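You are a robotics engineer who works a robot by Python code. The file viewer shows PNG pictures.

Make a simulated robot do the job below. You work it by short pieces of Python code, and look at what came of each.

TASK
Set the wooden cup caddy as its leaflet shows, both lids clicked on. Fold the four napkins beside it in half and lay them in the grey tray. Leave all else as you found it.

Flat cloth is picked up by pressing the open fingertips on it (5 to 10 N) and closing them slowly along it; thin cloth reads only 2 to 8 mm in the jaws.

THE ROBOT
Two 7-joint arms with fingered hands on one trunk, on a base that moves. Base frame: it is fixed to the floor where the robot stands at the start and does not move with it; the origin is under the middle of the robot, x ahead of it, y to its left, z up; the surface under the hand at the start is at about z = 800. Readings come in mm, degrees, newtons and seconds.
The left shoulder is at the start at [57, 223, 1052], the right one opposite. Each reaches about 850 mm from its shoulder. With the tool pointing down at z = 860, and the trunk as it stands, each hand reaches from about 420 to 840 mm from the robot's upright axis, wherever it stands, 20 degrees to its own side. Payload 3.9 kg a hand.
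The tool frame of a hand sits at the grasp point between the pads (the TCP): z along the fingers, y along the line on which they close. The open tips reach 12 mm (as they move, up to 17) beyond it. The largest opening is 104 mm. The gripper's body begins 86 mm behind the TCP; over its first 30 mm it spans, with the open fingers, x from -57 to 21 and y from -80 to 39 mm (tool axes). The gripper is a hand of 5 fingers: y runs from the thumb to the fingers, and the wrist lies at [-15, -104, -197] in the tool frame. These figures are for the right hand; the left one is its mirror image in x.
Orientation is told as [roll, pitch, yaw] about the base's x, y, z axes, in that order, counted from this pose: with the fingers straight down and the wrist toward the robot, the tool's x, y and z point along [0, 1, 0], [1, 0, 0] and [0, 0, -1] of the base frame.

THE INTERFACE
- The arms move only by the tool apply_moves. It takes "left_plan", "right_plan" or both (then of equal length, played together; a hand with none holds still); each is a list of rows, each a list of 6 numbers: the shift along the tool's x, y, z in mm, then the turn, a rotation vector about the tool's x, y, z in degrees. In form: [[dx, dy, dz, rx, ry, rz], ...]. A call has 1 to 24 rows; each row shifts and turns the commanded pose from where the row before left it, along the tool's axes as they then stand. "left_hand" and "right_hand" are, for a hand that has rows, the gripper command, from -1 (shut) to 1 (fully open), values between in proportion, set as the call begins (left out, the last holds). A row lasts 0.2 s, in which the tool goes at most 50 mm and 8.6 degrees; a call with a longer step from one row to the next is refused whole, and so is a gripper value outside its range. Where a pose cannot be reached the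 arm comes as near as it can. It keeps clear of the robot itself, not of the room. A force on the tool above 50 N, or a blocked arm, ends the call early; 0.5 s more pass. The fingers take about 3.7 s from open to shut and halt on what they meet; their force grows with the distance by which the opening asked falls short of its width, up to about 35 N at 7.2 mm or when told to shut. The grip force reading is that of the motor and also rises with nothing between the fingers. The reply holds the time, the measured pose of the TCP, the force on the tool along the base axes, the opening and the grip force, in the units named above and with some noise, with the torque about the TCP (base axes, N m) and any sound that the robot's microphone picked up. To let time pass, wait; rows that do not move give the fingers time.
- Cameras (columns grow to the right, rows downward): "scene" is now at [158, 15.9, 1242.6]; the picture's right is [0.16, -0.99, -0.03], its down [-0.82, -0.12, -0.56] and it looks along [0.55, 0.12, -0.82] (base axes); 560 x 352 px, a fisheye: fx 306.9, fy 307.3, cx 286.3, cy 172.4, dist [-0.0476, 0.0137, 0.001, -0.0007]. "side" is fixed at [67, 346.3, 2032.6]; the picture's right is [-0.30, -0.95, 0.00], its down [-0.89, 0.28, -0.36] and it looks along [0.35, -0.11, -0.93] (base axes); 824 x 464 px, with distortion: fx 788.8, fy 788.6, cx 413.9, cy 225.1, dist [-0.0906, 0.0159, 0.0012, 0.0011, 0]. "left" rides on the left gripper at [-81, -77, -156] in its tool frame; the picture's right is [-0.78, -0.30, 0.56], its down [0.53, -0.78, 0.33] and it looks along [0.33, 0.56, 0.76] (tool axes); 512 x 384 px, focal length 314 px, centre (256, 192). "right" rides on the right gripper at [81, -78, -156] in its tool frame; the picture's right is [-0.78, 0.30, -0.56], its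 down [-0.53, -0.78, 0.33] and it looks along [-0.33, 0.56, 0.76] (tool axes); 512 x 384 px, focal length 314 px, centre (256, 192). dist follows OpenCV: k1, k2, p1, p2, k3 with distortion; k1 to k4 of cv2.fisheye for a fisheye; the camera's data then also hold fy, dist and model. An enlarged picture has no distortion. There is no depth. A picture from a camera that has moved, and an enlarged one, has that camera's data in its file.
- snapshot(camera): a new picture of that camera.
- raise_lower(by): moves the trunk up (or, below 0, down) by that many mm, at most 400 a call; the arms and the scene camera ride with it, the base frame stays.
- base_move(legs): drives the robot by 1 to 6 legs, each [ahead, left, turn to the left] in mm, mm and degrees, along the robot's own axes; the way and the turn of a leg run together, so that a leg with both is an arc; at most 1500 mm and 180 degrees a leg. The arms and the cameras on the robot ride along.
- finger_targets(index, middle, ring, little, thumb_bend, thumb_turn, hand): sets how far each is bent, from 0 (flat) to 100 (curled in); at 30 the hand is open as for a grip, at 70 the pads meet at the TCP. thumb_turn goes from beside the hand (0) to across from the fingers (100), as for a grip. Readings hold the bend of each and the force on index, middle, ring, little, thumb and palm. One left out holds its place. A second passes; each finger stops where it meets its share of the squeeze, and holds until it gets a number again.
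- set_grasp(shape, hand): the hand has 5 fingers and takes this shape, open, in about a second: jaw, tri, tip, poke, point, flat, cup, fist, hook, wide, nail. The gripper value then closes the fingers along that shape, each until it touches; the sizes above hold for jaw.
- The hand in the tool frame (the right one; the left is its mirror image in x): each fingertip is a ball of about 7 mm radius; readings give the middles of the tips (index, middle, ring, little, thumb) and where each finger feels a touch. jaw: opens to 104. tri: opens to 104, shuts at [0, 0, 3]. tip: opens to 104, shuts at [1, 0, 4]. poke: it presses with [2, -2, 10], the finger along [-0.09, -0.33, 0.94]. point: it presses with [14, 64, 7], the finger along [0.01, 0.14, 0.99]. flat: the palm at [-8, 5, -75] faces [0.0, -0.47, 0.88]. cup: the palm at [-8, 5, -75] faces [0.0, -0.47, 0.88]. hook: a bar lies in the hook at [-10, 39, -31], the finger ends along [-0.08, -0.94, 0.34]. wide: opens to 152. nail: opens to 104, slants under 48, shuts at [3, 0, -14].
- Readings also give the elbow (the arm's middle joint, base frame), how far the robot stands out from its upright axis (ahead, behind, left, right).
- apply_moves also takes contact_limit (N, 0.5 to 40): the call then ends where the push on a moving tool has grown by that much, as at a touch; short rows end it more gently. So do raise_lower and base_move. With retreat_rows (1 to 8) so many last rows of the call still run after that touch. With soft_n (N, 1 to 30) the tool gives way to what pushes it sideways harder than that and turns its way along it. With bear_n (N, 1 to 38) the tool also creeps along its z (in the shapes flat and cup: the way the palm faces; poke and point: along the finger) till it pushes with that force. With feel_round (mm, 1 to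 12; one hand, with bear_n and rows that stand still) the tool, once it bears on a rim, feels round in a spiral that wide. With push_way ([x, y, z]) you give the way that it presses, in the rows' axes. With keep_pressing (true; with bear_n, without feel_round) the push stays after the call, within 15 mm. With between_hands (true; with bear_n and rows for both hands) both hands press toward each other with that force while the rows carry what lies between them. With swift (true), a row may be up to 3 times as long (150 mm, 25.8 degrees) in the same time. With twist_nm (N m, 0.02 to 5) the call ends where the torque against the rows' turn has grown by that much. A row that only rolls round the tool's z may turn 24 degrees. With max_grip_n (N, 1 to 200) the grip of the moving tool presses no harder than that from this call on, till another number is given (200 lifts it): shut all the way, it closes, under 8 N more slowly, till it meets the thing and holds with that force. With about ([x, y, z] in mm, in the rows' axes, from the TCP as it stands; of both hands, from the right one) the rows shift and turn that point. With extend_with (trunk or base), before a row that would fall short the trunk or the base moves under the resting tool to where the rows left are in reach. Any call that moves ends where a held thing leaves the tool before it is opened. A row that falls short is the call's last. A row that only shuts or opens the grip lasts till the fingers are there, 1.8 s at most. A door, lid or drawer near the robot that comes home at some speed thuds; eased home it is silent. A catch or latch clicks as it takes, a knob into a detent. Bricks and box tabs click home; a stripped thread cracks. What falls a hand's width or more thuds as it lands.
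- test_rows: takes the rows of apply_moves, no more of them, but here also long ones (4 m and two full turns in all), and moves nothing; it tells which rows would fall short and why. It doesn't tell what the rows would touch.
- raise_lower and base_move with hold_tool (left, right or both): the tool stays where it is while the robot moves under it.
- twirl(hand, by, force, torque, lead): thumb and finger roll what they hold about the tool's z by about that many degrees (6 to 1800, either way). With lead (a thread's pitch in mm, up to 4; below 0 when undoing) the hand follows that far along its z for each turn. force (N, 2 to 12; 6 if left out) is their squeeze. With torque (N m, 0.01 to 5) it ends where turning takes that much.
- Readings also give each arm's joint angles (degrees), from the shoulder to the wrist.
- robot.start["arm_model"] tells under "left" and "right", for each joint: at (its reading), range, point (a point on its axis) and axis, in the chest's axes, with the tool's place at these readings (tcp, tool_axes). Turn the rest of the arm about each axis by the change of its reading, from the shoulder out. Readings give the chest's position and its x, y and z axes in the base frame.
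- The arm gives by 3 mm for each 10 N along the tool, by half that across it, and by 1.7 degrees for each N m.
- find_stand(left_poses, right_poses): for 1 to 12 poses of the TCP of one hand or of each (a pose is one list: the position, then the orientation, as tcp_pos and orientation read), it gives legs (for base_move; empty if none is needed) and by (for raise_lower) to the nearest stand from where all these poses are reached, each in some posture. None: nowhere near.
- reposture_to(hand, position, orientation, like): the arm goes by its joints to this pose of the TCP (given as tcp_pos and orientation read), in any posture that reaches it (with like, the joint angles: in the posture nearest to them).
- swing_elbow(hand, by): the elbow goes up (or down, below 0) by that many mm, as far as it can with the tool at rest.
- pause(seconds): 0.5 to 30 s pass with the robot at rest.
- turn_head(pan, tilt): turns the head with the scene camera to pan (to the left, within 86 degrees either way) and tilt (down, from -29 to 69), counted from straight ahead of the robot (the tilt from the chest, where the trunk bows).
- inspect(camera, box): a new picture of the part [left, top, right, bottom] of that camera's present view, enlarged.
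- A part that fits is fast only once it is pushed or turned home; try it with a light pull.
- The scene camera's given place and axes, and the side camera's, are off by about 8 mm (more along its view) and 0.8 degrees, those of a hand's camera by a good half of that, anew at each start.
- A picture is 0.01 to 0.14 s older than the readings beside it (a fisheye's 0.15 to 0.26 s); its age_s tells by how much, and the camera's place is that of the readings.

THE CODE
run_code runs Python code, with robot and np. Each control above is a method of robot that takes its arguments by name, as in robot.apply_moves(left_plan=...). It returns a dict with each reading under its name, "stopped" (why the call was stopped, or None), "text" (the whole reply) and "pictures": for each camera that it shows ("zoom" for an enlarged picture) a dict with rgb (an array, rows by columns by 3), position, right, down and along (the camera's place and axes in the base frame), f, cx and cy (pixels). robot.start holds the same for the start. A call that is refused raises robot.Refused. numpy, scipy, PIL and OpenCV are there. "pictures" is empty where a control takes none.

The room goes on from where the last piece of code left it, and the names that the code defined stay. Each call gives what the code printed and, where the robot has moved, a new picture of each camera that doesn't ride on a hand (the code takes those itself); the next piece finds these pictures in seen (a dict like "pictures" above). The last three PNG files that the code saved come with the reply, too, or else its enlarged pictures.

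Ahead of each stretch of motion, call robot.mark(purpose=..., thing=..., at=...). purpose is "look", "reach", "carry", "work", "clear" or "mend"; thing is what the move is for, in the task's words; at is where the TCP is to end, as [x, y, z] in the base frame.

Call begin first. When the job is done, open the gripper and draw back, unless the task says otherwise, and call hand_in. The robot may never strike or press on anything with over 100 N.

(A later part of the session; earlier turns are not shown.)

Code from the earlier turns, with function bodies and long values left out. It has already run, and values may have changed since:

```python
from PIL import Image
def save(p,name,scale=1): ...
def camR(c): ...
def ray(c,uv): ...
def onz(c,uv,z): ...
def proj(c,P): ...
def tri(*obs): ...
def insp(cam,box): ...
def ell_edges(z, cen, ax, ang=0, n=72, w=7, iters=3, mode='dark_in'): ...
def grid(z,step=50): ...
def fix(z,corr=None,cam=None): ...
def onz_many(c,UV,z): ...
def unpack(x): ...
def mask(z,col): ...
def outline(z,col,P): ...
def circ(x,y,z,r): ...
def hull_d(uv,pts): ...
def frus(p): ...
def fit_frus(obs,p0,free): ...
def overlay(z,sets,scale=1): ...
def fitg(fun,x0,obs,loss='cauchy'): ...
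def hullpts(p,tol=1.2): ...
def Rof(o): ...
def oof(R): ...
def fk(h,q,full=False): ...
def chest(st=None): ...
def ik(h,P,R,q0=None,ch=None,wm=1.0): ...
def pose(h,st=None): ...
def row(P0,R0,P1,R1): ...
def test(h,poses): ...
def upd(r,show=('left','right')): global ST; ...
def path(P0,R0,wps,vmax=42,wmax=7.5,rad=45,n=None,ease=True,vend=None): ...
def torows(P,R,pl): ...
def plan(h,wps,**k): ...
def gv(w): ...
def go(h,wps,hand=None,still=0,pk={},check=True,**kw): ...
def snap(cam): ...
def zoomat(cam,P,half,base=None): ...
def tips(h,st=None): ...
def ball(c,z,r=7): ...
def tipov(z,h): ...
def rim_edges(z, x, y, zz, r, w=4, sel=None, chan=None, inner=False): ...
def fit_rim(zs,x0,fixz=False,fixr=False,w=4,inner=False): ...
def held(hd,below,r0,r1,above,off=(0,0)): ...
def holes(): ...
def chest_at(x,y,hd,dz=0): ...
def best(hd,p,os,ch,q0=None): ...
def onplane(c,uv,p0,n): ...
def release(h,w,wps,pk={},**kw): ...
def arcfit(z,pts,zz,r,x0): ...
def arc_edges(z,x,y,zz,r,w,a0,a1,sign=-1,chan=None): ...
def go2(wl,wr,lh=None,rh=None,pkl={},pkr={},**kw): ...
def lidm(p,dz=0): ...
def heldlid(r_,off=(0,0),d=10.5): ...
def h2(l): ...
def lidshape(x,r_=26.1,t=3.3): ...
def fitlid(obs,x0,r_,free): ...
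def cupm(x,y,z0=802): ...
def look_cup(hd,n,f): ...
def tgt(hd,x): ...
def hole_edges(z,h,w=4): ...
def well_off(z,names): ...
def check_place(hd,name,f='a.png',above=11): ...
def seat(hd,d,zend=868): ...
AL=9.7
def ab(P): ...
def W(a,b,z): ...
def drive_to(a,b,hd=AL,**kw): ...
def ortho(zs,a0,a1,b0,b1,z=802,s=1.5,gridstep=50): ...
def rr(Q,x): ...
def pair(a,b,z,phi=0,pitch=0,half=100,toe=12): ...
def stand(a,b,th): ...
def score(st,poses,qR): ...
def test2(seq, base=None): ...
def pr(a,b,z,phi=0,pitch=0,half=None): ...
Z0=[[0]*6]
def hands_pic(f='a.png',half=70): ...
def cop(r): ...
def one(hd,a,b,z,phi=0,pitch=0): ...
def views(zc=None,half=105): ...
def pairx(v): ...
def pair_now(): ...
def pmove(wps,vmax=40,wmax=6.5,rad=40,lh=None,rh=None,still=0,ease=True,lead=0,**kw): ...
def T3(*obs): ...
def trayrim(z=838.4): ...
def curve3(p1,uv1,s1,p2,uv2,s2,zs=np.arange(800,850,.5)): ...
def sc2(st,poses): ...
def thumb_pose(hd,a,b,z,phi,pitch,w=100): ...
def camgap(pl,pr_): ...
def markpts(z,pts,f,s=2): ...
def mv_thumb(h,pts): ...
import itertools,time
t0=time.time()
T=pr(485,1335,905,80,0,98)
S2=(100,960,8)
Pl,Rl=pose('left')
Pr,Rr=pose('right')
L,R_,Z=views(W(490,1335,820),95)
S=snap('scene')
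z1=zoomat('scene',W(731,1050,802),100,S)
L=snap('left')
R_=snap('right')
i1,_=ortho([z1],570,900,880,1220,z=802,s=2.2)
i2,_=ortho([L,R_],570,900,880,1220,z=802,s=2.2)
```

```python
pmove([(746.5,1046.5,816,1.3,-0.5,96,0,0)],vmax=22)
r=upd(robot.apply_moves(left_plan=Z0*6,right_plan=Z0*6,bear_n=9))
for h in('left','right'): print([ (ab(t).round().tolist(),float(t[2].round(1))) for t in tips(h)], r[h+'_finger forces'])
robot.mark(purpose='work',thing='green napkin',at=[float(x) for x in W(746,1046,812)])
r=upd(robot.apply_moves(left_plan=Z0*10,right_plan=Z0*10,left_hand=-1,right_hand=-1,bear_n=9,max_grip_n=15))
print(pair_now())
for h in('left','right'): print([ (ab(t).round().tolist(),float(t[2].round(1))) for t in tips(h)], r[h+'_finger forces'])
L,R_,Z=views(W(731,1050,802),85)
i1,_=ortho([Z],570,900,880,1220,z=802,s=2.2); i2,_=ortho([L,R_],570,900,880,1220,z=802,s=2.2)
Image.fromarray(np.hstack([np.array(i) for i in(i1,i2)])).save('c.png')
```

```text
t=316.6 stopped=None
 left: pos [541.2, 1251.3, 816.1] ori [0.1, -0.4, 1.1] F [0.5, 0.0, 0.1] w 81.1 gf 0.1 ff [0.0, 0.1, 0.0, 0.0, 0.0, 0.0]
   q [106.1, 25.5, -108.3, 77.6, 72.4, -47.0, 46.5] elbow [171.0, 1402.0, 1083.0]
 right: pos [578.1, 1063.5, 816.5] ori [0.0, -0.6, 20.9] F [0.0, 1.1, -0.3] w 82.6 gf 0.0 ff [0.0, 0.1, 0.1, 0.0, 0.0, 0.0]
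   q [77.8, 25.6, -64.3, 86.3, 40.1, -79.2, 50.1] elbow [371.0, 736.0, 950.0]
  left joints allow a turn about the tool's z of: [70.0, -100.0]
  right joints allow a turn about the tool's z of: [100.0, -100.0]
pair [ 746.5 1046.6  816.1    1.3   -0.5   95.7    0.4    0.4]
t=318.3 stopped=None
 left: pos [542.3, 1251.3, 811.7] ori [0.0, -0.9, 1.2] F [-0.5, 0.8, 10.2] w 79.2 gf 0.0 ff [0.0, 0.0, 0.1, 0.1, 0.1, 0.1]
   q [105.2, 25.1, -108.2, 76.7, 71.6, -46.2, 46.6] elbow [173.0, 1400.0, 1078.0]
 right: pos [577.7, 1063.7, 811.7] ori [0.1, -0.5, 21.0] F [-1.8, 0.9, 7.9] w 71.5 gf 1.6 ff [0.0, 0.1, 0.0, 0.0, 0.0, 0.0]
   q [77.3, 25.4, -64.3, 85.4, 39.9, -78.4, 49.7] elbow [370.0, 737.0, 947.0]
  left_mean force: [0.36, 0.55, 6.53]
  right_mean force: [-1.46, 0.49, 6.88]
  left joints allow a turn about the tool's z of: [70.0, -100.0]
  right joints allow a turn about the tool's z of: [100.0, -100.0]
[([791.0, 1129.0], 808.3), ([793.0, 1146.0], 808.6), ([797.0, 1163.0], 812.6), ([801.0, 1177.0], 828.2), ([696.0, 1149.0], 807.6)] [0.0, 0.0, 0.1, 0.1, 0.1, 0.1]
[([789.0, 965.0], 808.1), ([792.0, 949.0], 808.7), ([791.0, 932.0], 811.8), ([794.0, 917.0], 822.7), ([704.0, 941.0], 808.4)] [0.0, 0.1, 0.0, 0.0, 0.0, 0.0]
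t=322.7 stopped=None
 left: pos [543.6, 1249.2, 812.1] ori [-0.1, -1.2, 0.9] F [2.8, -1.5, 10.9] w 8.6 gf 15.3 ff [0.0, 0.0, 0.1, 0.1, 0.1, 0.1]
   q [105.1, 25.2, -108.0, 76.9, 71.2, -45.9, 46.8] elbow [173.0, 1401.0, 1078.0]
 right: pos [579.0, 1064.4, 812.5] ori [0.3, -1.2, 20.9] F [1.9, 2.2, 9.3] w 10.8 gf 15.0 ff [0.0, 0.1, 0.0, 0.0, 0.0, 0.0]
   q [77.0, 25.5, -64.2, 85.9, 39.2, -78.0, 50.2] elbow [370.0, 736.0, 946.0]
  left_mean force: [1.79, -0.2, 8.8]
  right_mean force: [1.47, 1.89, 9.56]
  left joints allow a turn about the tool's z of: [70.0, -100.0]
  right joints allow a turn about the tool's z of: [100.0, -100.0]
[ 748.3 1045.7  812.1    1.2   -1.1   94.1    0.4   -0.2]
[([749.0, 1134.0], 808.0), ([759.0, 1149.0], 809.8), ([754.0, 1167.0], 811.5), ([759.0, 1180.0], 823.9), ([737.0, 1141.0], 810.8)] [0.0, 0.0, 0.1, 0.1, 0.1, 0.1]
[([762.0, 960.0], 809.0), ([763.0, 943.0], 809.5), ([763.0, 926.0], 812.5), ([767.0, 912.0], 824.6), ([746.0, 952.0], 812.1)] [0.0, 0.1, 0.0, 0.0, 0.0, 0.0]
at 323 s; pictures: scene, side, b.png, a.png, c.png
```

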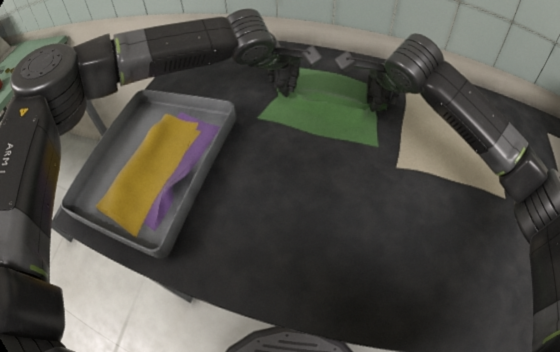

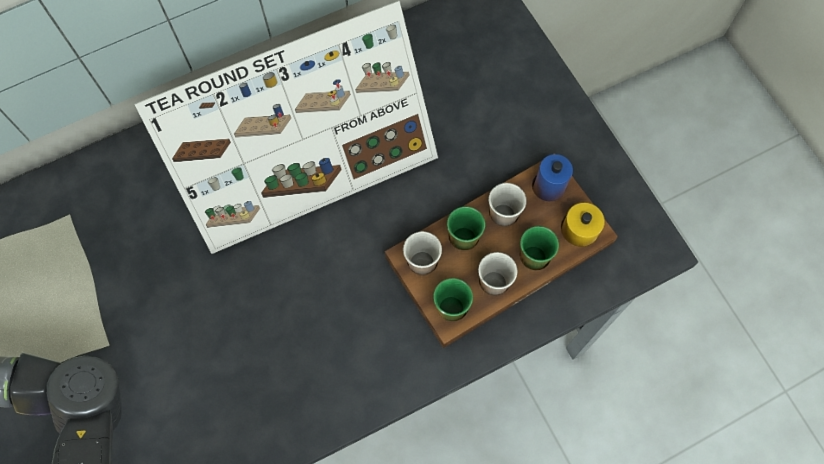

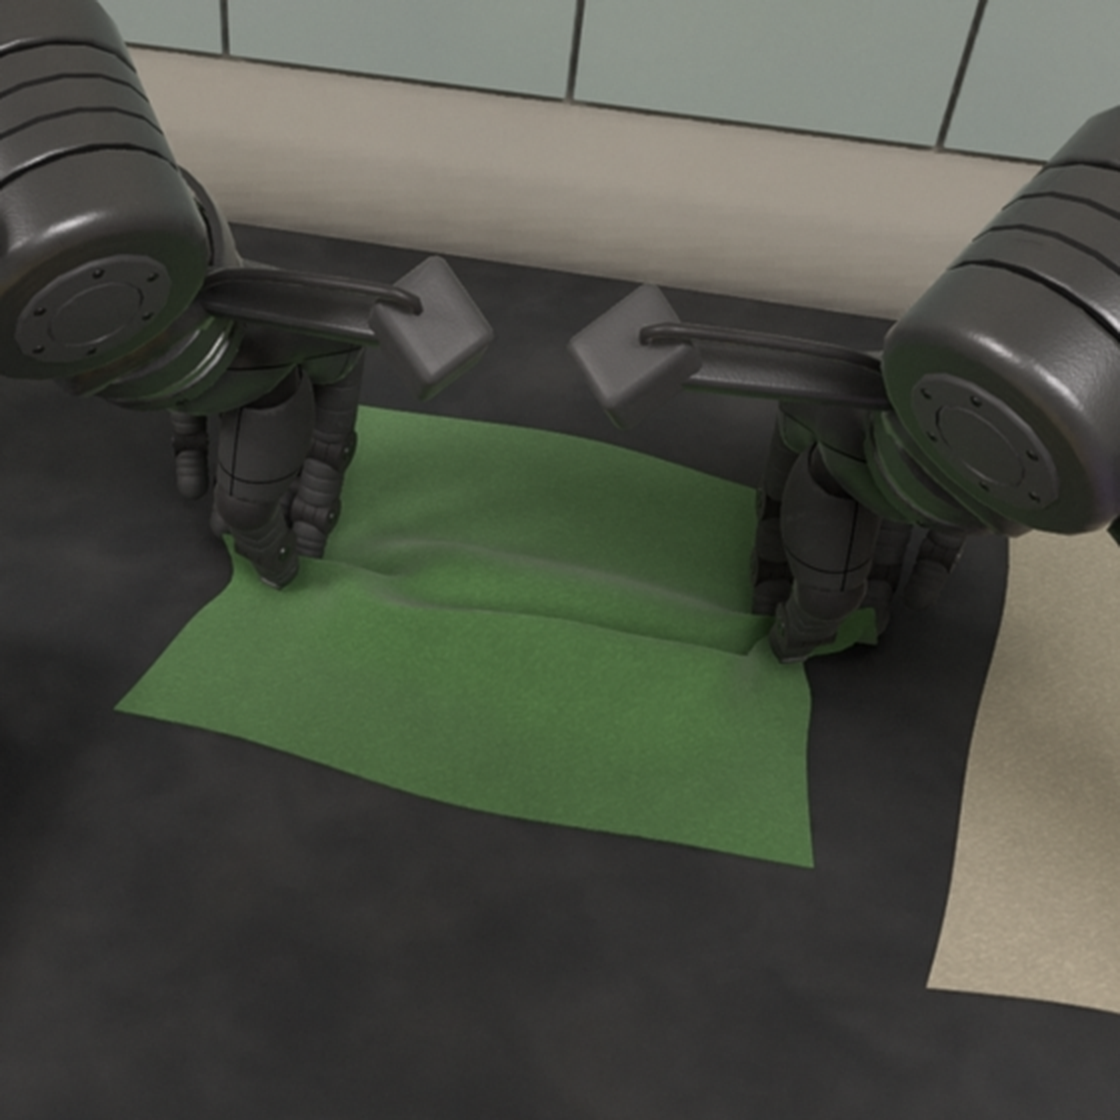

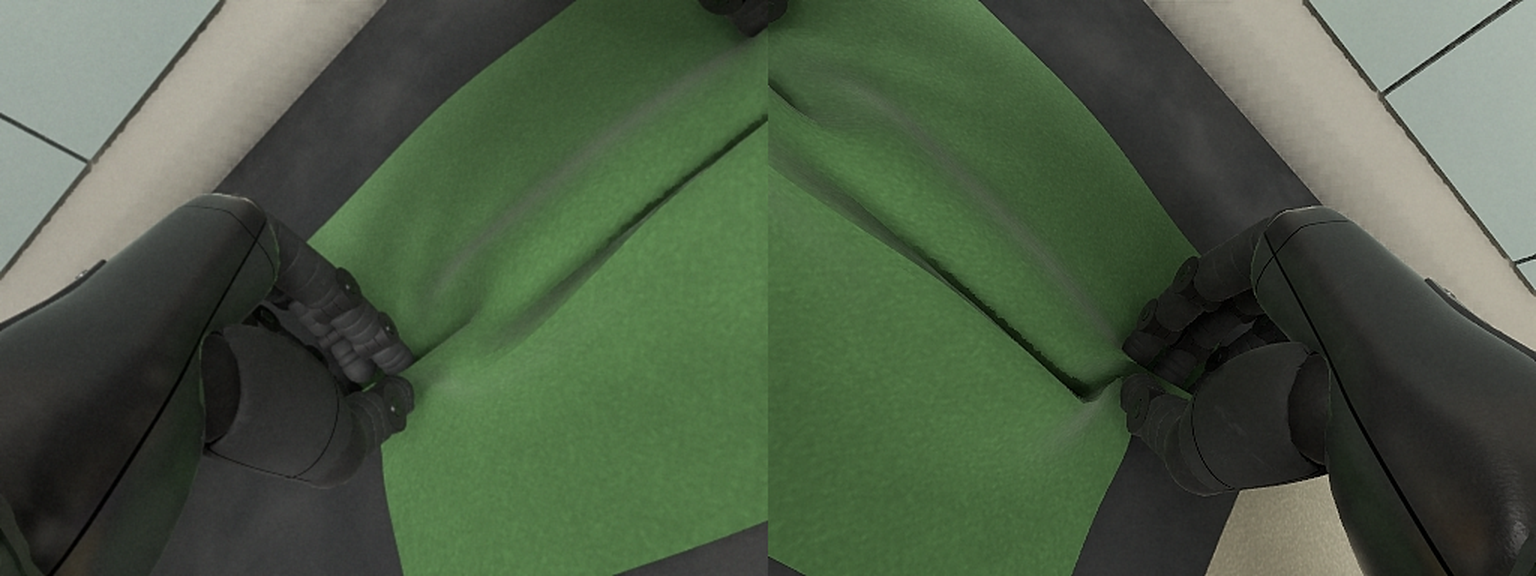

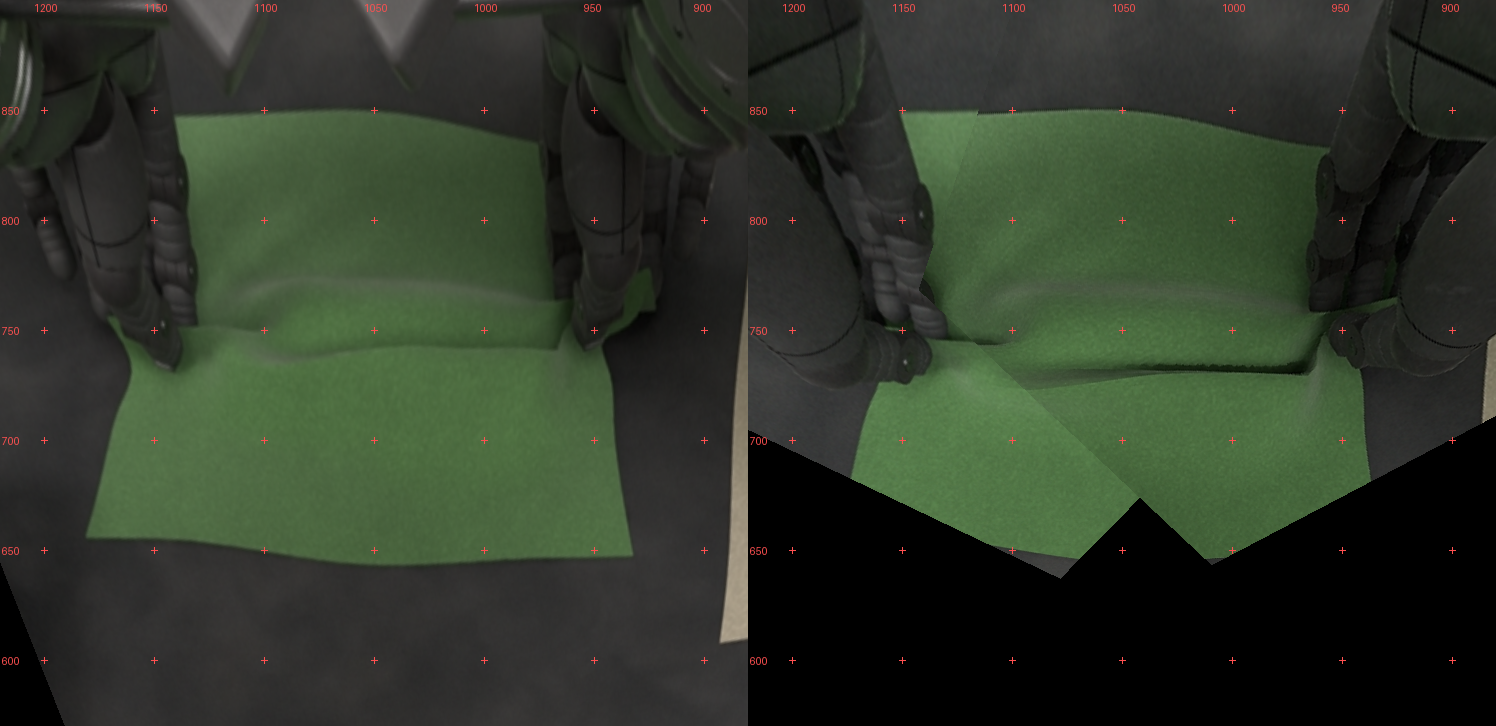

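```python
robot.mark(purpose='mend',thing='green napkin',at=[float(x) for x in W(745,1046,812)])
r=upd(robot.apply_moves(left_plan=Z0*8,right_plan=Z0*8,left_hand=gv(52),right_hand=gv(52),bear_n=6))
print(pair_now())
for h in('left','right'): print([ (ab(t).round().tolist(),float(t[2].round(1))) for t in tips(h)], r[h+'_finger forces'])
L,R_,Z=views(W(731,1050,802),85)
i1,_=ortho([Z],570,900,880,1220,z=802,s=2.2); i2,_=ortho([L,R_],570,900,880,1220,z=802,s=2.2)
Image.fromarray(np.hstack([np.array(i) for i in(i1,i2)])).save('c.png')
```

```text
t=325.8 stopped=None
 left: pos [543.6, 1250.4, 811.6] ori [0.1, -1.1, 0.9] F [3.1, -0.9, 6.9] w 36.5 gf 0.7 ff [0.0, 0.0, 0.0, 0.0, 0.6, 0.0]
   q [105.2, 25.3, -108.0, 77.2, 71.0, -46.1, 46.8] elbow [171.9, 1401.0, 1078.0]
 right: pos [578.9, 1063.7, 811.7] ori [0.2, -0.9, 20.9] F [1.2, 2.2, 4.4] w 36.0 gf 0.4 ff [0.1, 0.1, 0.1, 0.0, 0.1, 0.0]
   q [77.1, 25.5, -64.2, 86.0, 39.4, -78.4, 50.1] elbow [370.0, 736.0, 947.0]
  left_mean force: [2.59, -0.56, 6.2]
  left_touch: [None, None, None, None, [-4.4, -20.5, 11.1]]
  right_mean force: [1.32, 2.14, 4.66]
  left joints allow a turn about the tool's z of: [70.0, -100.0]
  right joints allow a turn about the tool's z of: [100.0, -100.0]
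[ 748.5 1046.   811.6    1.2   -1.    95.     0.1   -0.6]
[([774.0, 1130.0], 807.9), ([773.0, 1149.0], 808.4), ([772.0, 1164.0], 812.2), ([776.0, 1181.0], 824.3), ([728.0, 1142.0], 809.7)] [0.0, 0.0, 0.0, 0.0, 0.6, 0.0]
[([773.0, 962.0], 808.2), ([780.0, 945.0], 809.2), ([776.0, 928.0], 811.8), ([782.0, 913.0], 824.6), ([733.0, 948.0], 809.7)] [0.1, 0.1, 0.1, 0.0, 0.1, 0.0]
at 326 s; pictures: scene, side, b.png, a.png, c.png
```

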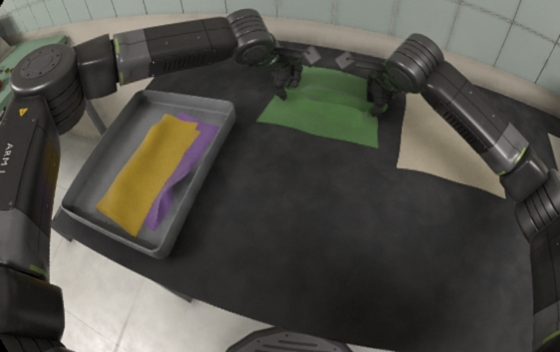

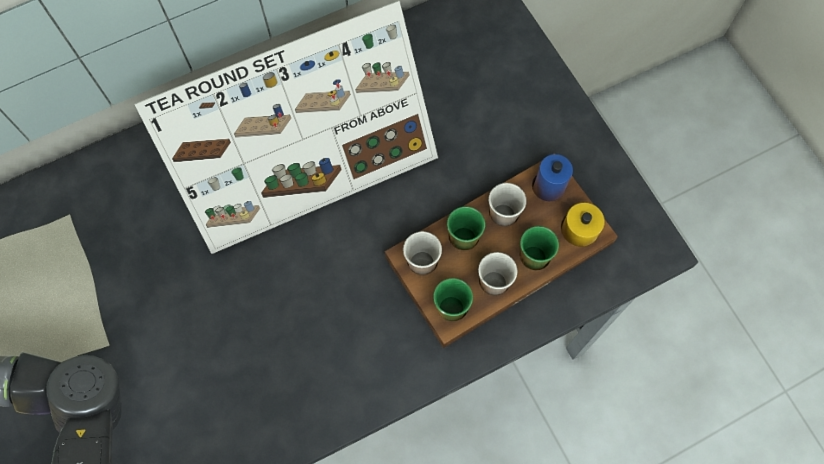

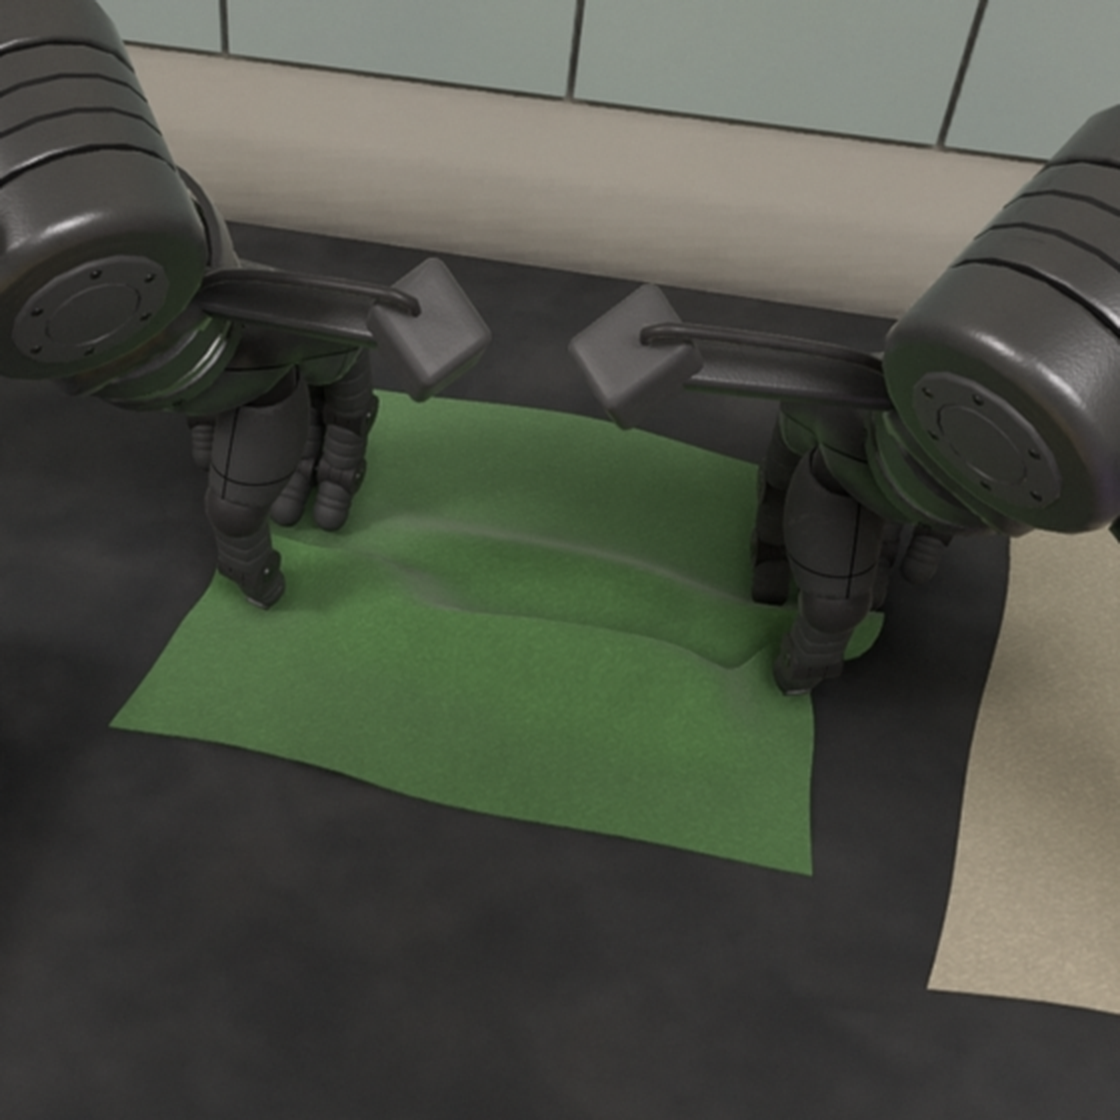

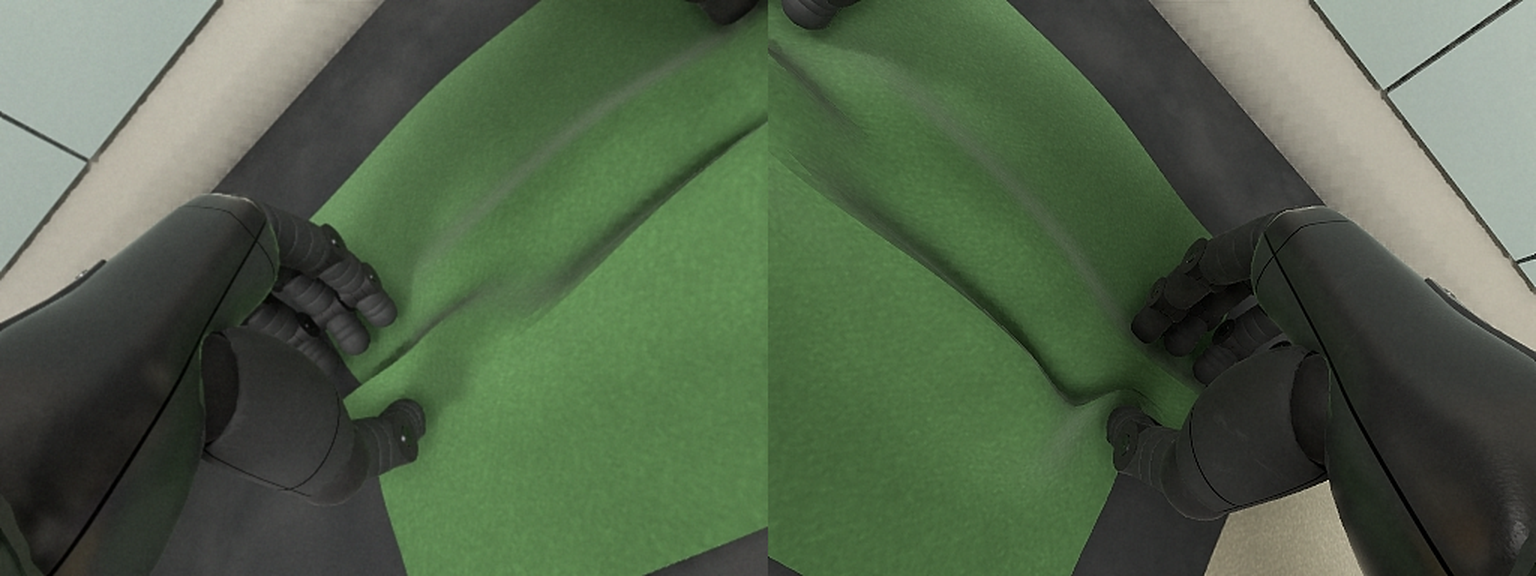

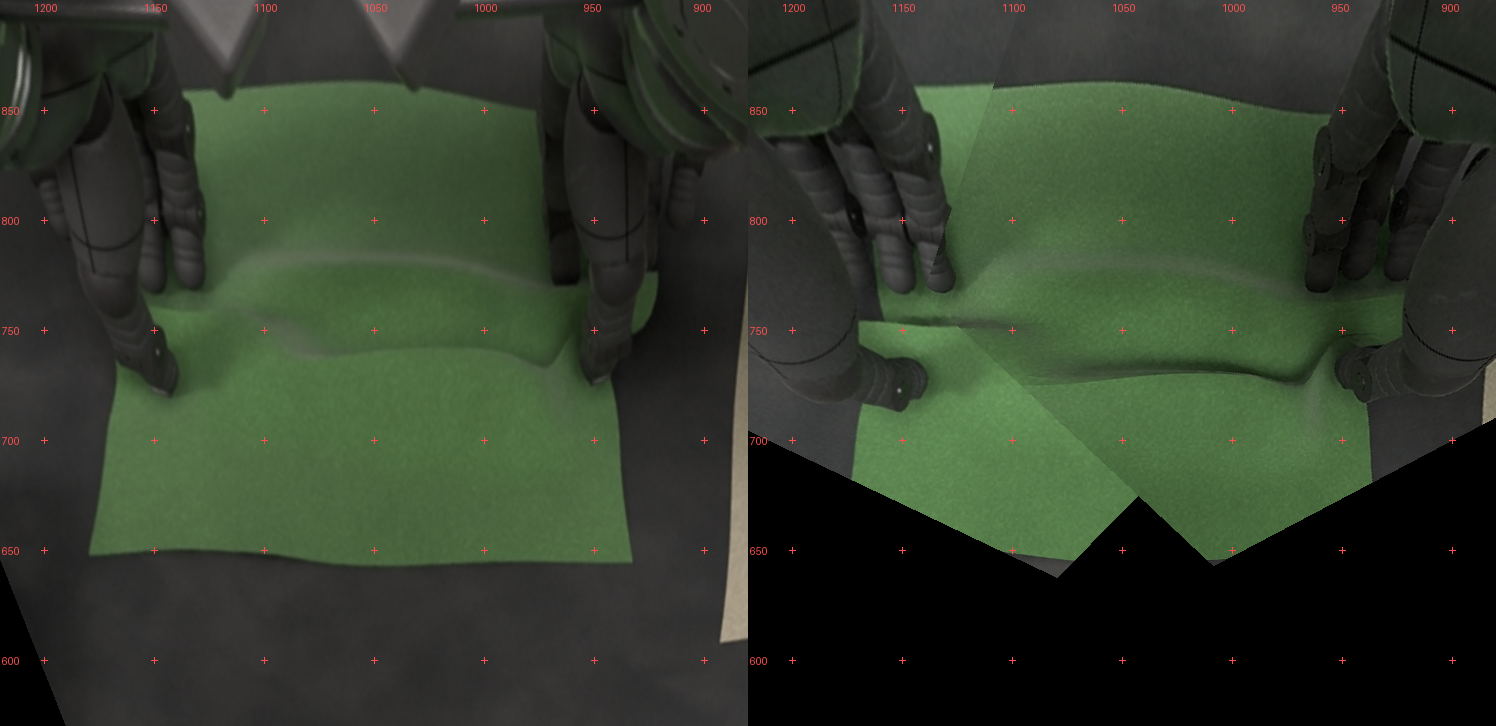

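```python
r=upd(robot.apply_moves(left_plan=Z0*8,right_plan=Z0*8,left_hand=gv(68),right_hand=gv(68),bear_n=5))
for h in('left','right'): print([ (ab(t).round().tolist(),float(t[2].round(1))) for t in tips(h)], r[h+'_finger forces'])
L,R_,Z=views(W(731,1050,802),85)
i1,_=ortho([Z],570,900,880,1220,z=802,s=2.2); i2,_=ortho([L,R_],570,900,880,1220,z=802,s=2.2)
Image.fromarray(np.hstack([np.array(i) for i in(i1,i2)])).save('c.png')
```

```text
t=329.2 stopped=None
 left: pos [542.0, 1250.8, 811.3] ori [0.2, -0.8, 1.0] F [0.3, 0.1, 5.3] w 71.8 gf 0.1 ff [0.0, 0.1, 0.0, 0.0, 0.0, 0.0]
   q [105.1, 25.3, -107.9, 77.2, 71.1, -46.6, 46.7] elbow [171.9, 1401.0, 1078.0]
 right: pos [577.6, 1063.6, 812.6] ori [0.0, -0.5, 20.9] F [-0.6, 0.9, 3.5] w 41.0 gf 0.5 ff [0.0, 0.0, 0.1, 0.0, 0.0, 0.1]
   q [77.2, 25.5, -64.2, 85.9, 39.7, -78.8, 49.9] elbow [370.0, 736.0, 947.0]
  left_mean force: [-0.32, -0.19, 5.69]
  right_mean force: [-1.89, 0.3, 5.01]
  left joints allow a turn about the tool's z of: [70.0, -100.0]
  right joints allow a turn about the tool's z of: [100.0, -100.0]
[([784.0, 1129.0], 808.2), ([785.0, 1147.0], 809.2), ([790.0, 1163.0], 812.2), ([791.0, 1176.0], 823.9), ([696.0, 1149.0], 808.3)] [0.0, 0.1, 0.0, 0.0, 0.0, 0.0]
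[([773.0, 962.0], 809.3), ([777.0, 945.0], 809.0), ([775.0, 929.0], 812.7), ([781.0, 913.0], 825.5), ([720.0, 946.0], 810.0)] [0.0, 0.0, 0.1, 0.0, 0.0, 0.1]
at 329 s; pictures: scene, side, b.png, a.png, c.png
```

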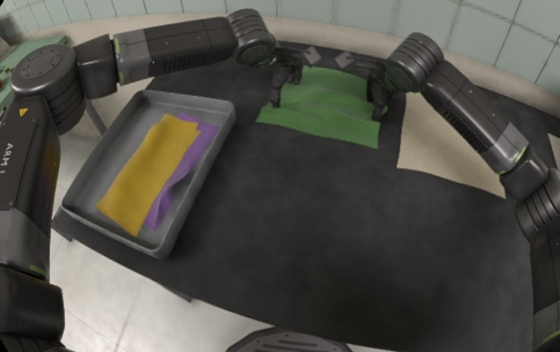

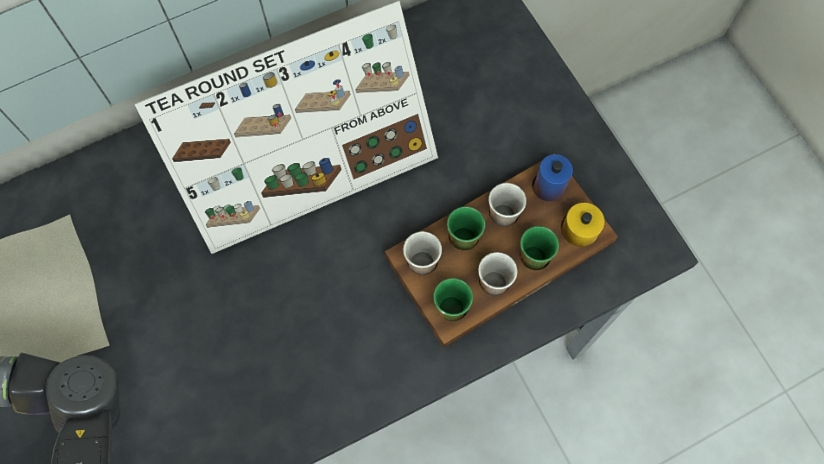

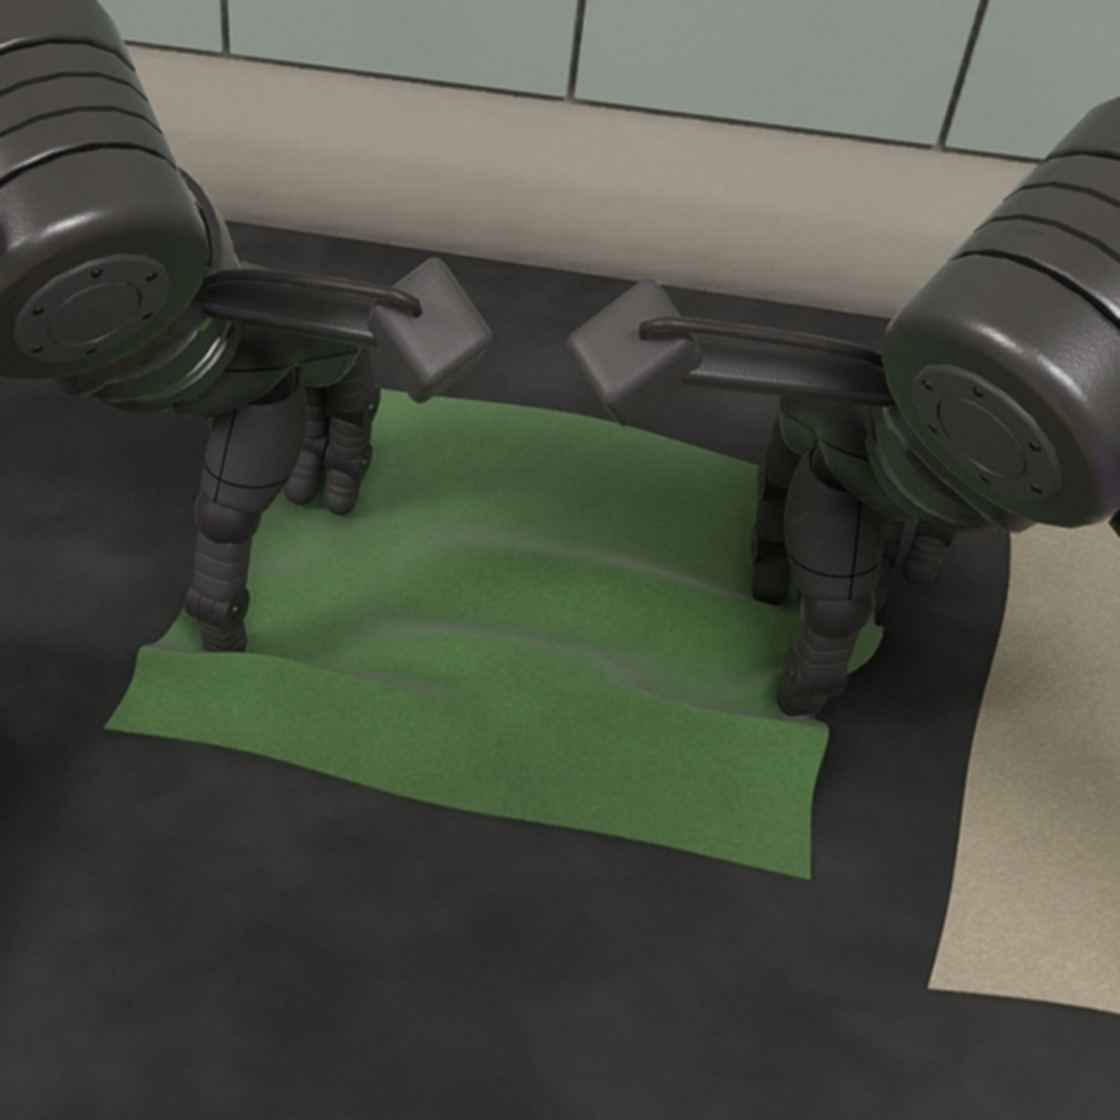

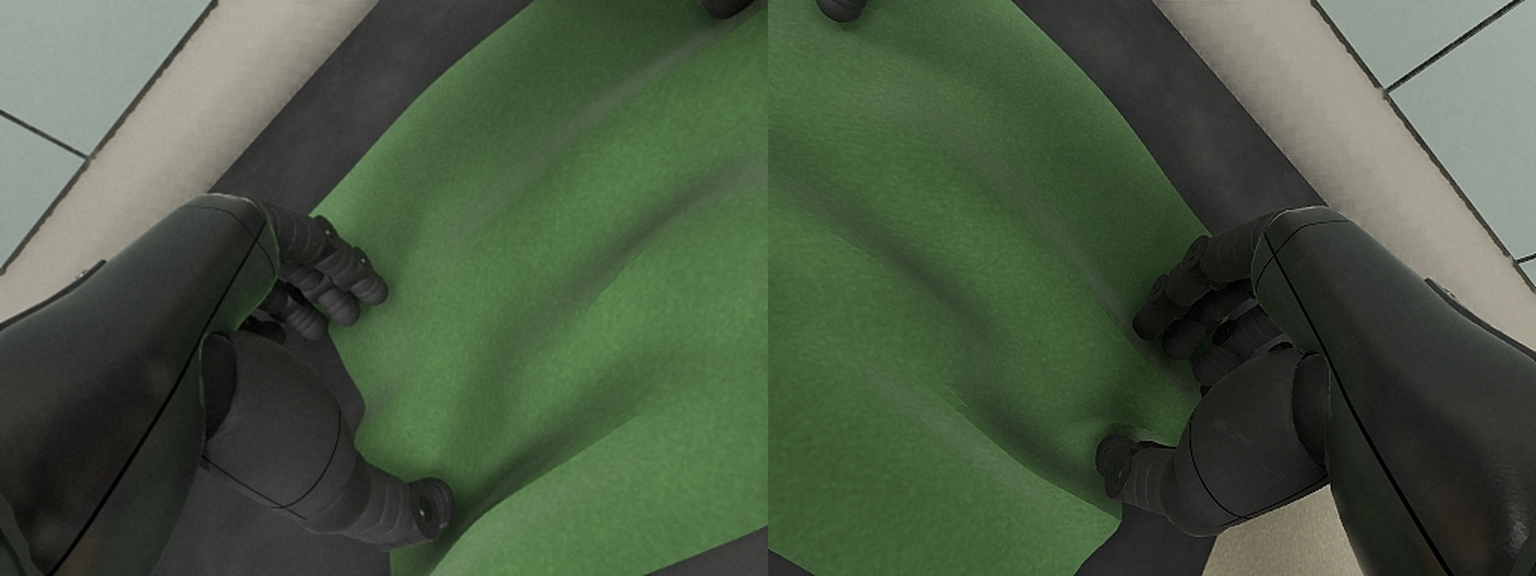

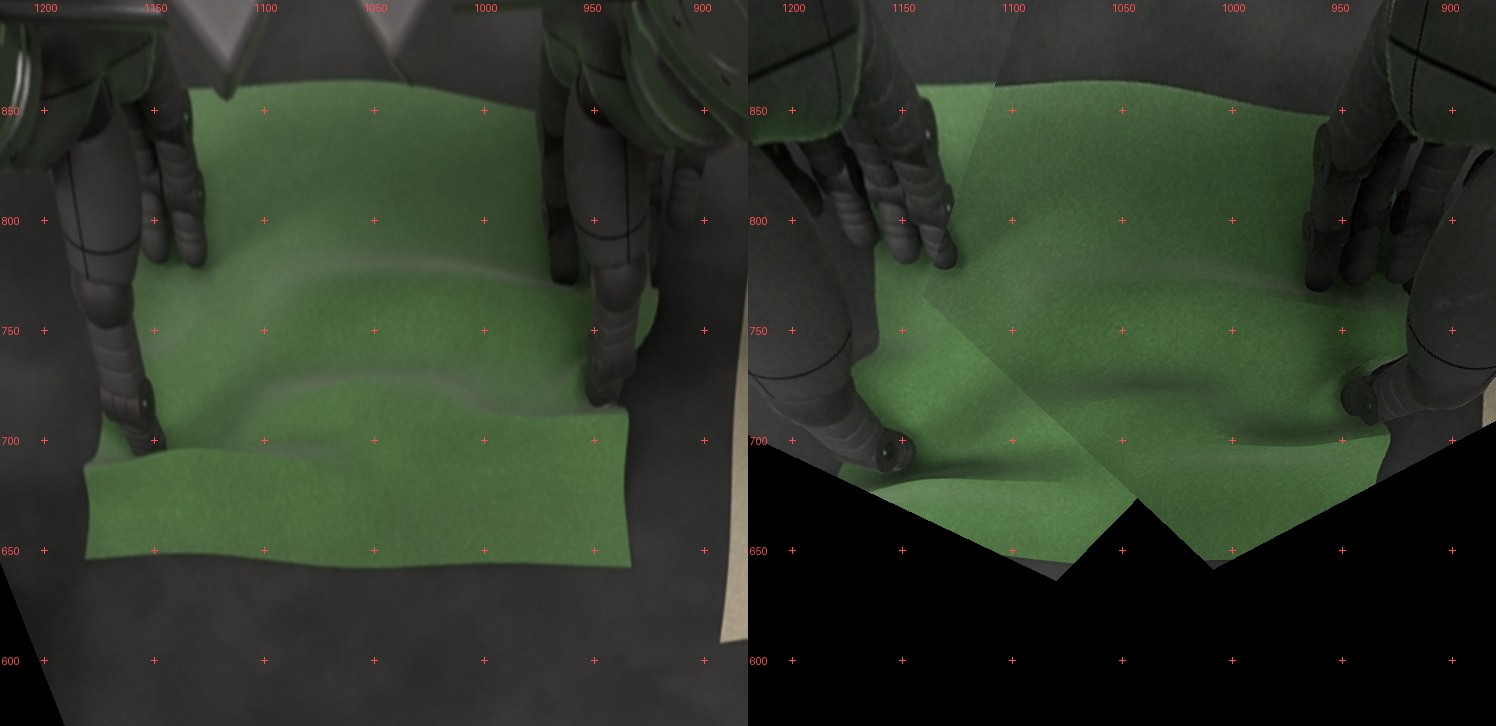

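```python
Pl,Rl=pose('left'); Pr,Rr=pose('right')
wl=[(Pl+[0,0,32],None),thumb_pose('left',662,1147,838,1.3,-15,68),thumb_pose('left',662,1147,812,1.3,-15,68)]
wr=[(Pr+[0,0,32],None),thumb_pose('right',660,948,838,1.3,-15,68),thumb_pose('right',660,948,812,1.3,-15,68)]
print(camgap(wl[-1],wr[-1]))
go2(wl,wr,pkl=dict(vmax=14,rad=10),pkr=dict(vmax=14,rad=10))
for h in('left','right'): print([ (ab(t).round().tolist(),float(t[2].round(1))) for t in tips(h)])
L,R_,Z=views(W(731,1050,802),85)
i1,_=ortho([Z],570,900,880,1220,z=802,s=2.2); i2,_=ortho([L,R_],570,900,880,1220,z=802,s=2.2)
Image.fromarray(np.hstack([np.array(i) for i in(i1,i2)])).save('c.png')
```

```text
(array([ 576., 1071.,  952.]), array([ 570., 1019.,  951.]), np.float64(52.0))
t=331.8 stopped=None
 left: pos [498.5, 1242.4, 822.9] ori [2.4, -14.4, 0.8] F [0.4, 0.1, 4.6] w 69.4 gf 0.1 ff [0.0, 0.1, 0.1, 0.0, 3.3, 0.0]
   q [103.8, 35.6, -107.9, 100.7, 38.7, -48.9, 73.3] elbow [130.0, 1443.0, 1071.0]
 right: pos [528.5, 1060.0, 823.3] ori [-2.8, -14.8, 21.2] F [0.0, 1.6, 1.9] w 65.5 gf 0.1 ff [0.0, 0.0, 0.0, 0.0, 0.0, 0.1]
   q [72.2, 30.7, -68.5, 107.1, 21.4, -82.2, 63.6] elbow [357.0, 704.0, 929.0]
  left_touch: [None, None, None, None, [-2.9, -47.1, 11.6]]
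  left joints allow a turn about the tool's z of: [30.0, -150.0]
  right joints allow a turn about the tool's z of: [50.0, -210.0]
[([740.0, 1128.0], 829.3), ([744.0, 1146.0], 829.5), ([744.0, 1162.0], 834.4), ([743.0, 1175.0], 846.2), ([662.0, 1148.0], 810.3)]
[([738.0, 970.0], 830.8), ([742.0, 953.0], 830.6), ([744.0, 936.0], 835.2), ([744.0, 923.0], 847.6), ([661.0, 947.0], 809.6)]
at 332 s; pictures: scene, side, b.png, a.png, c.png
```

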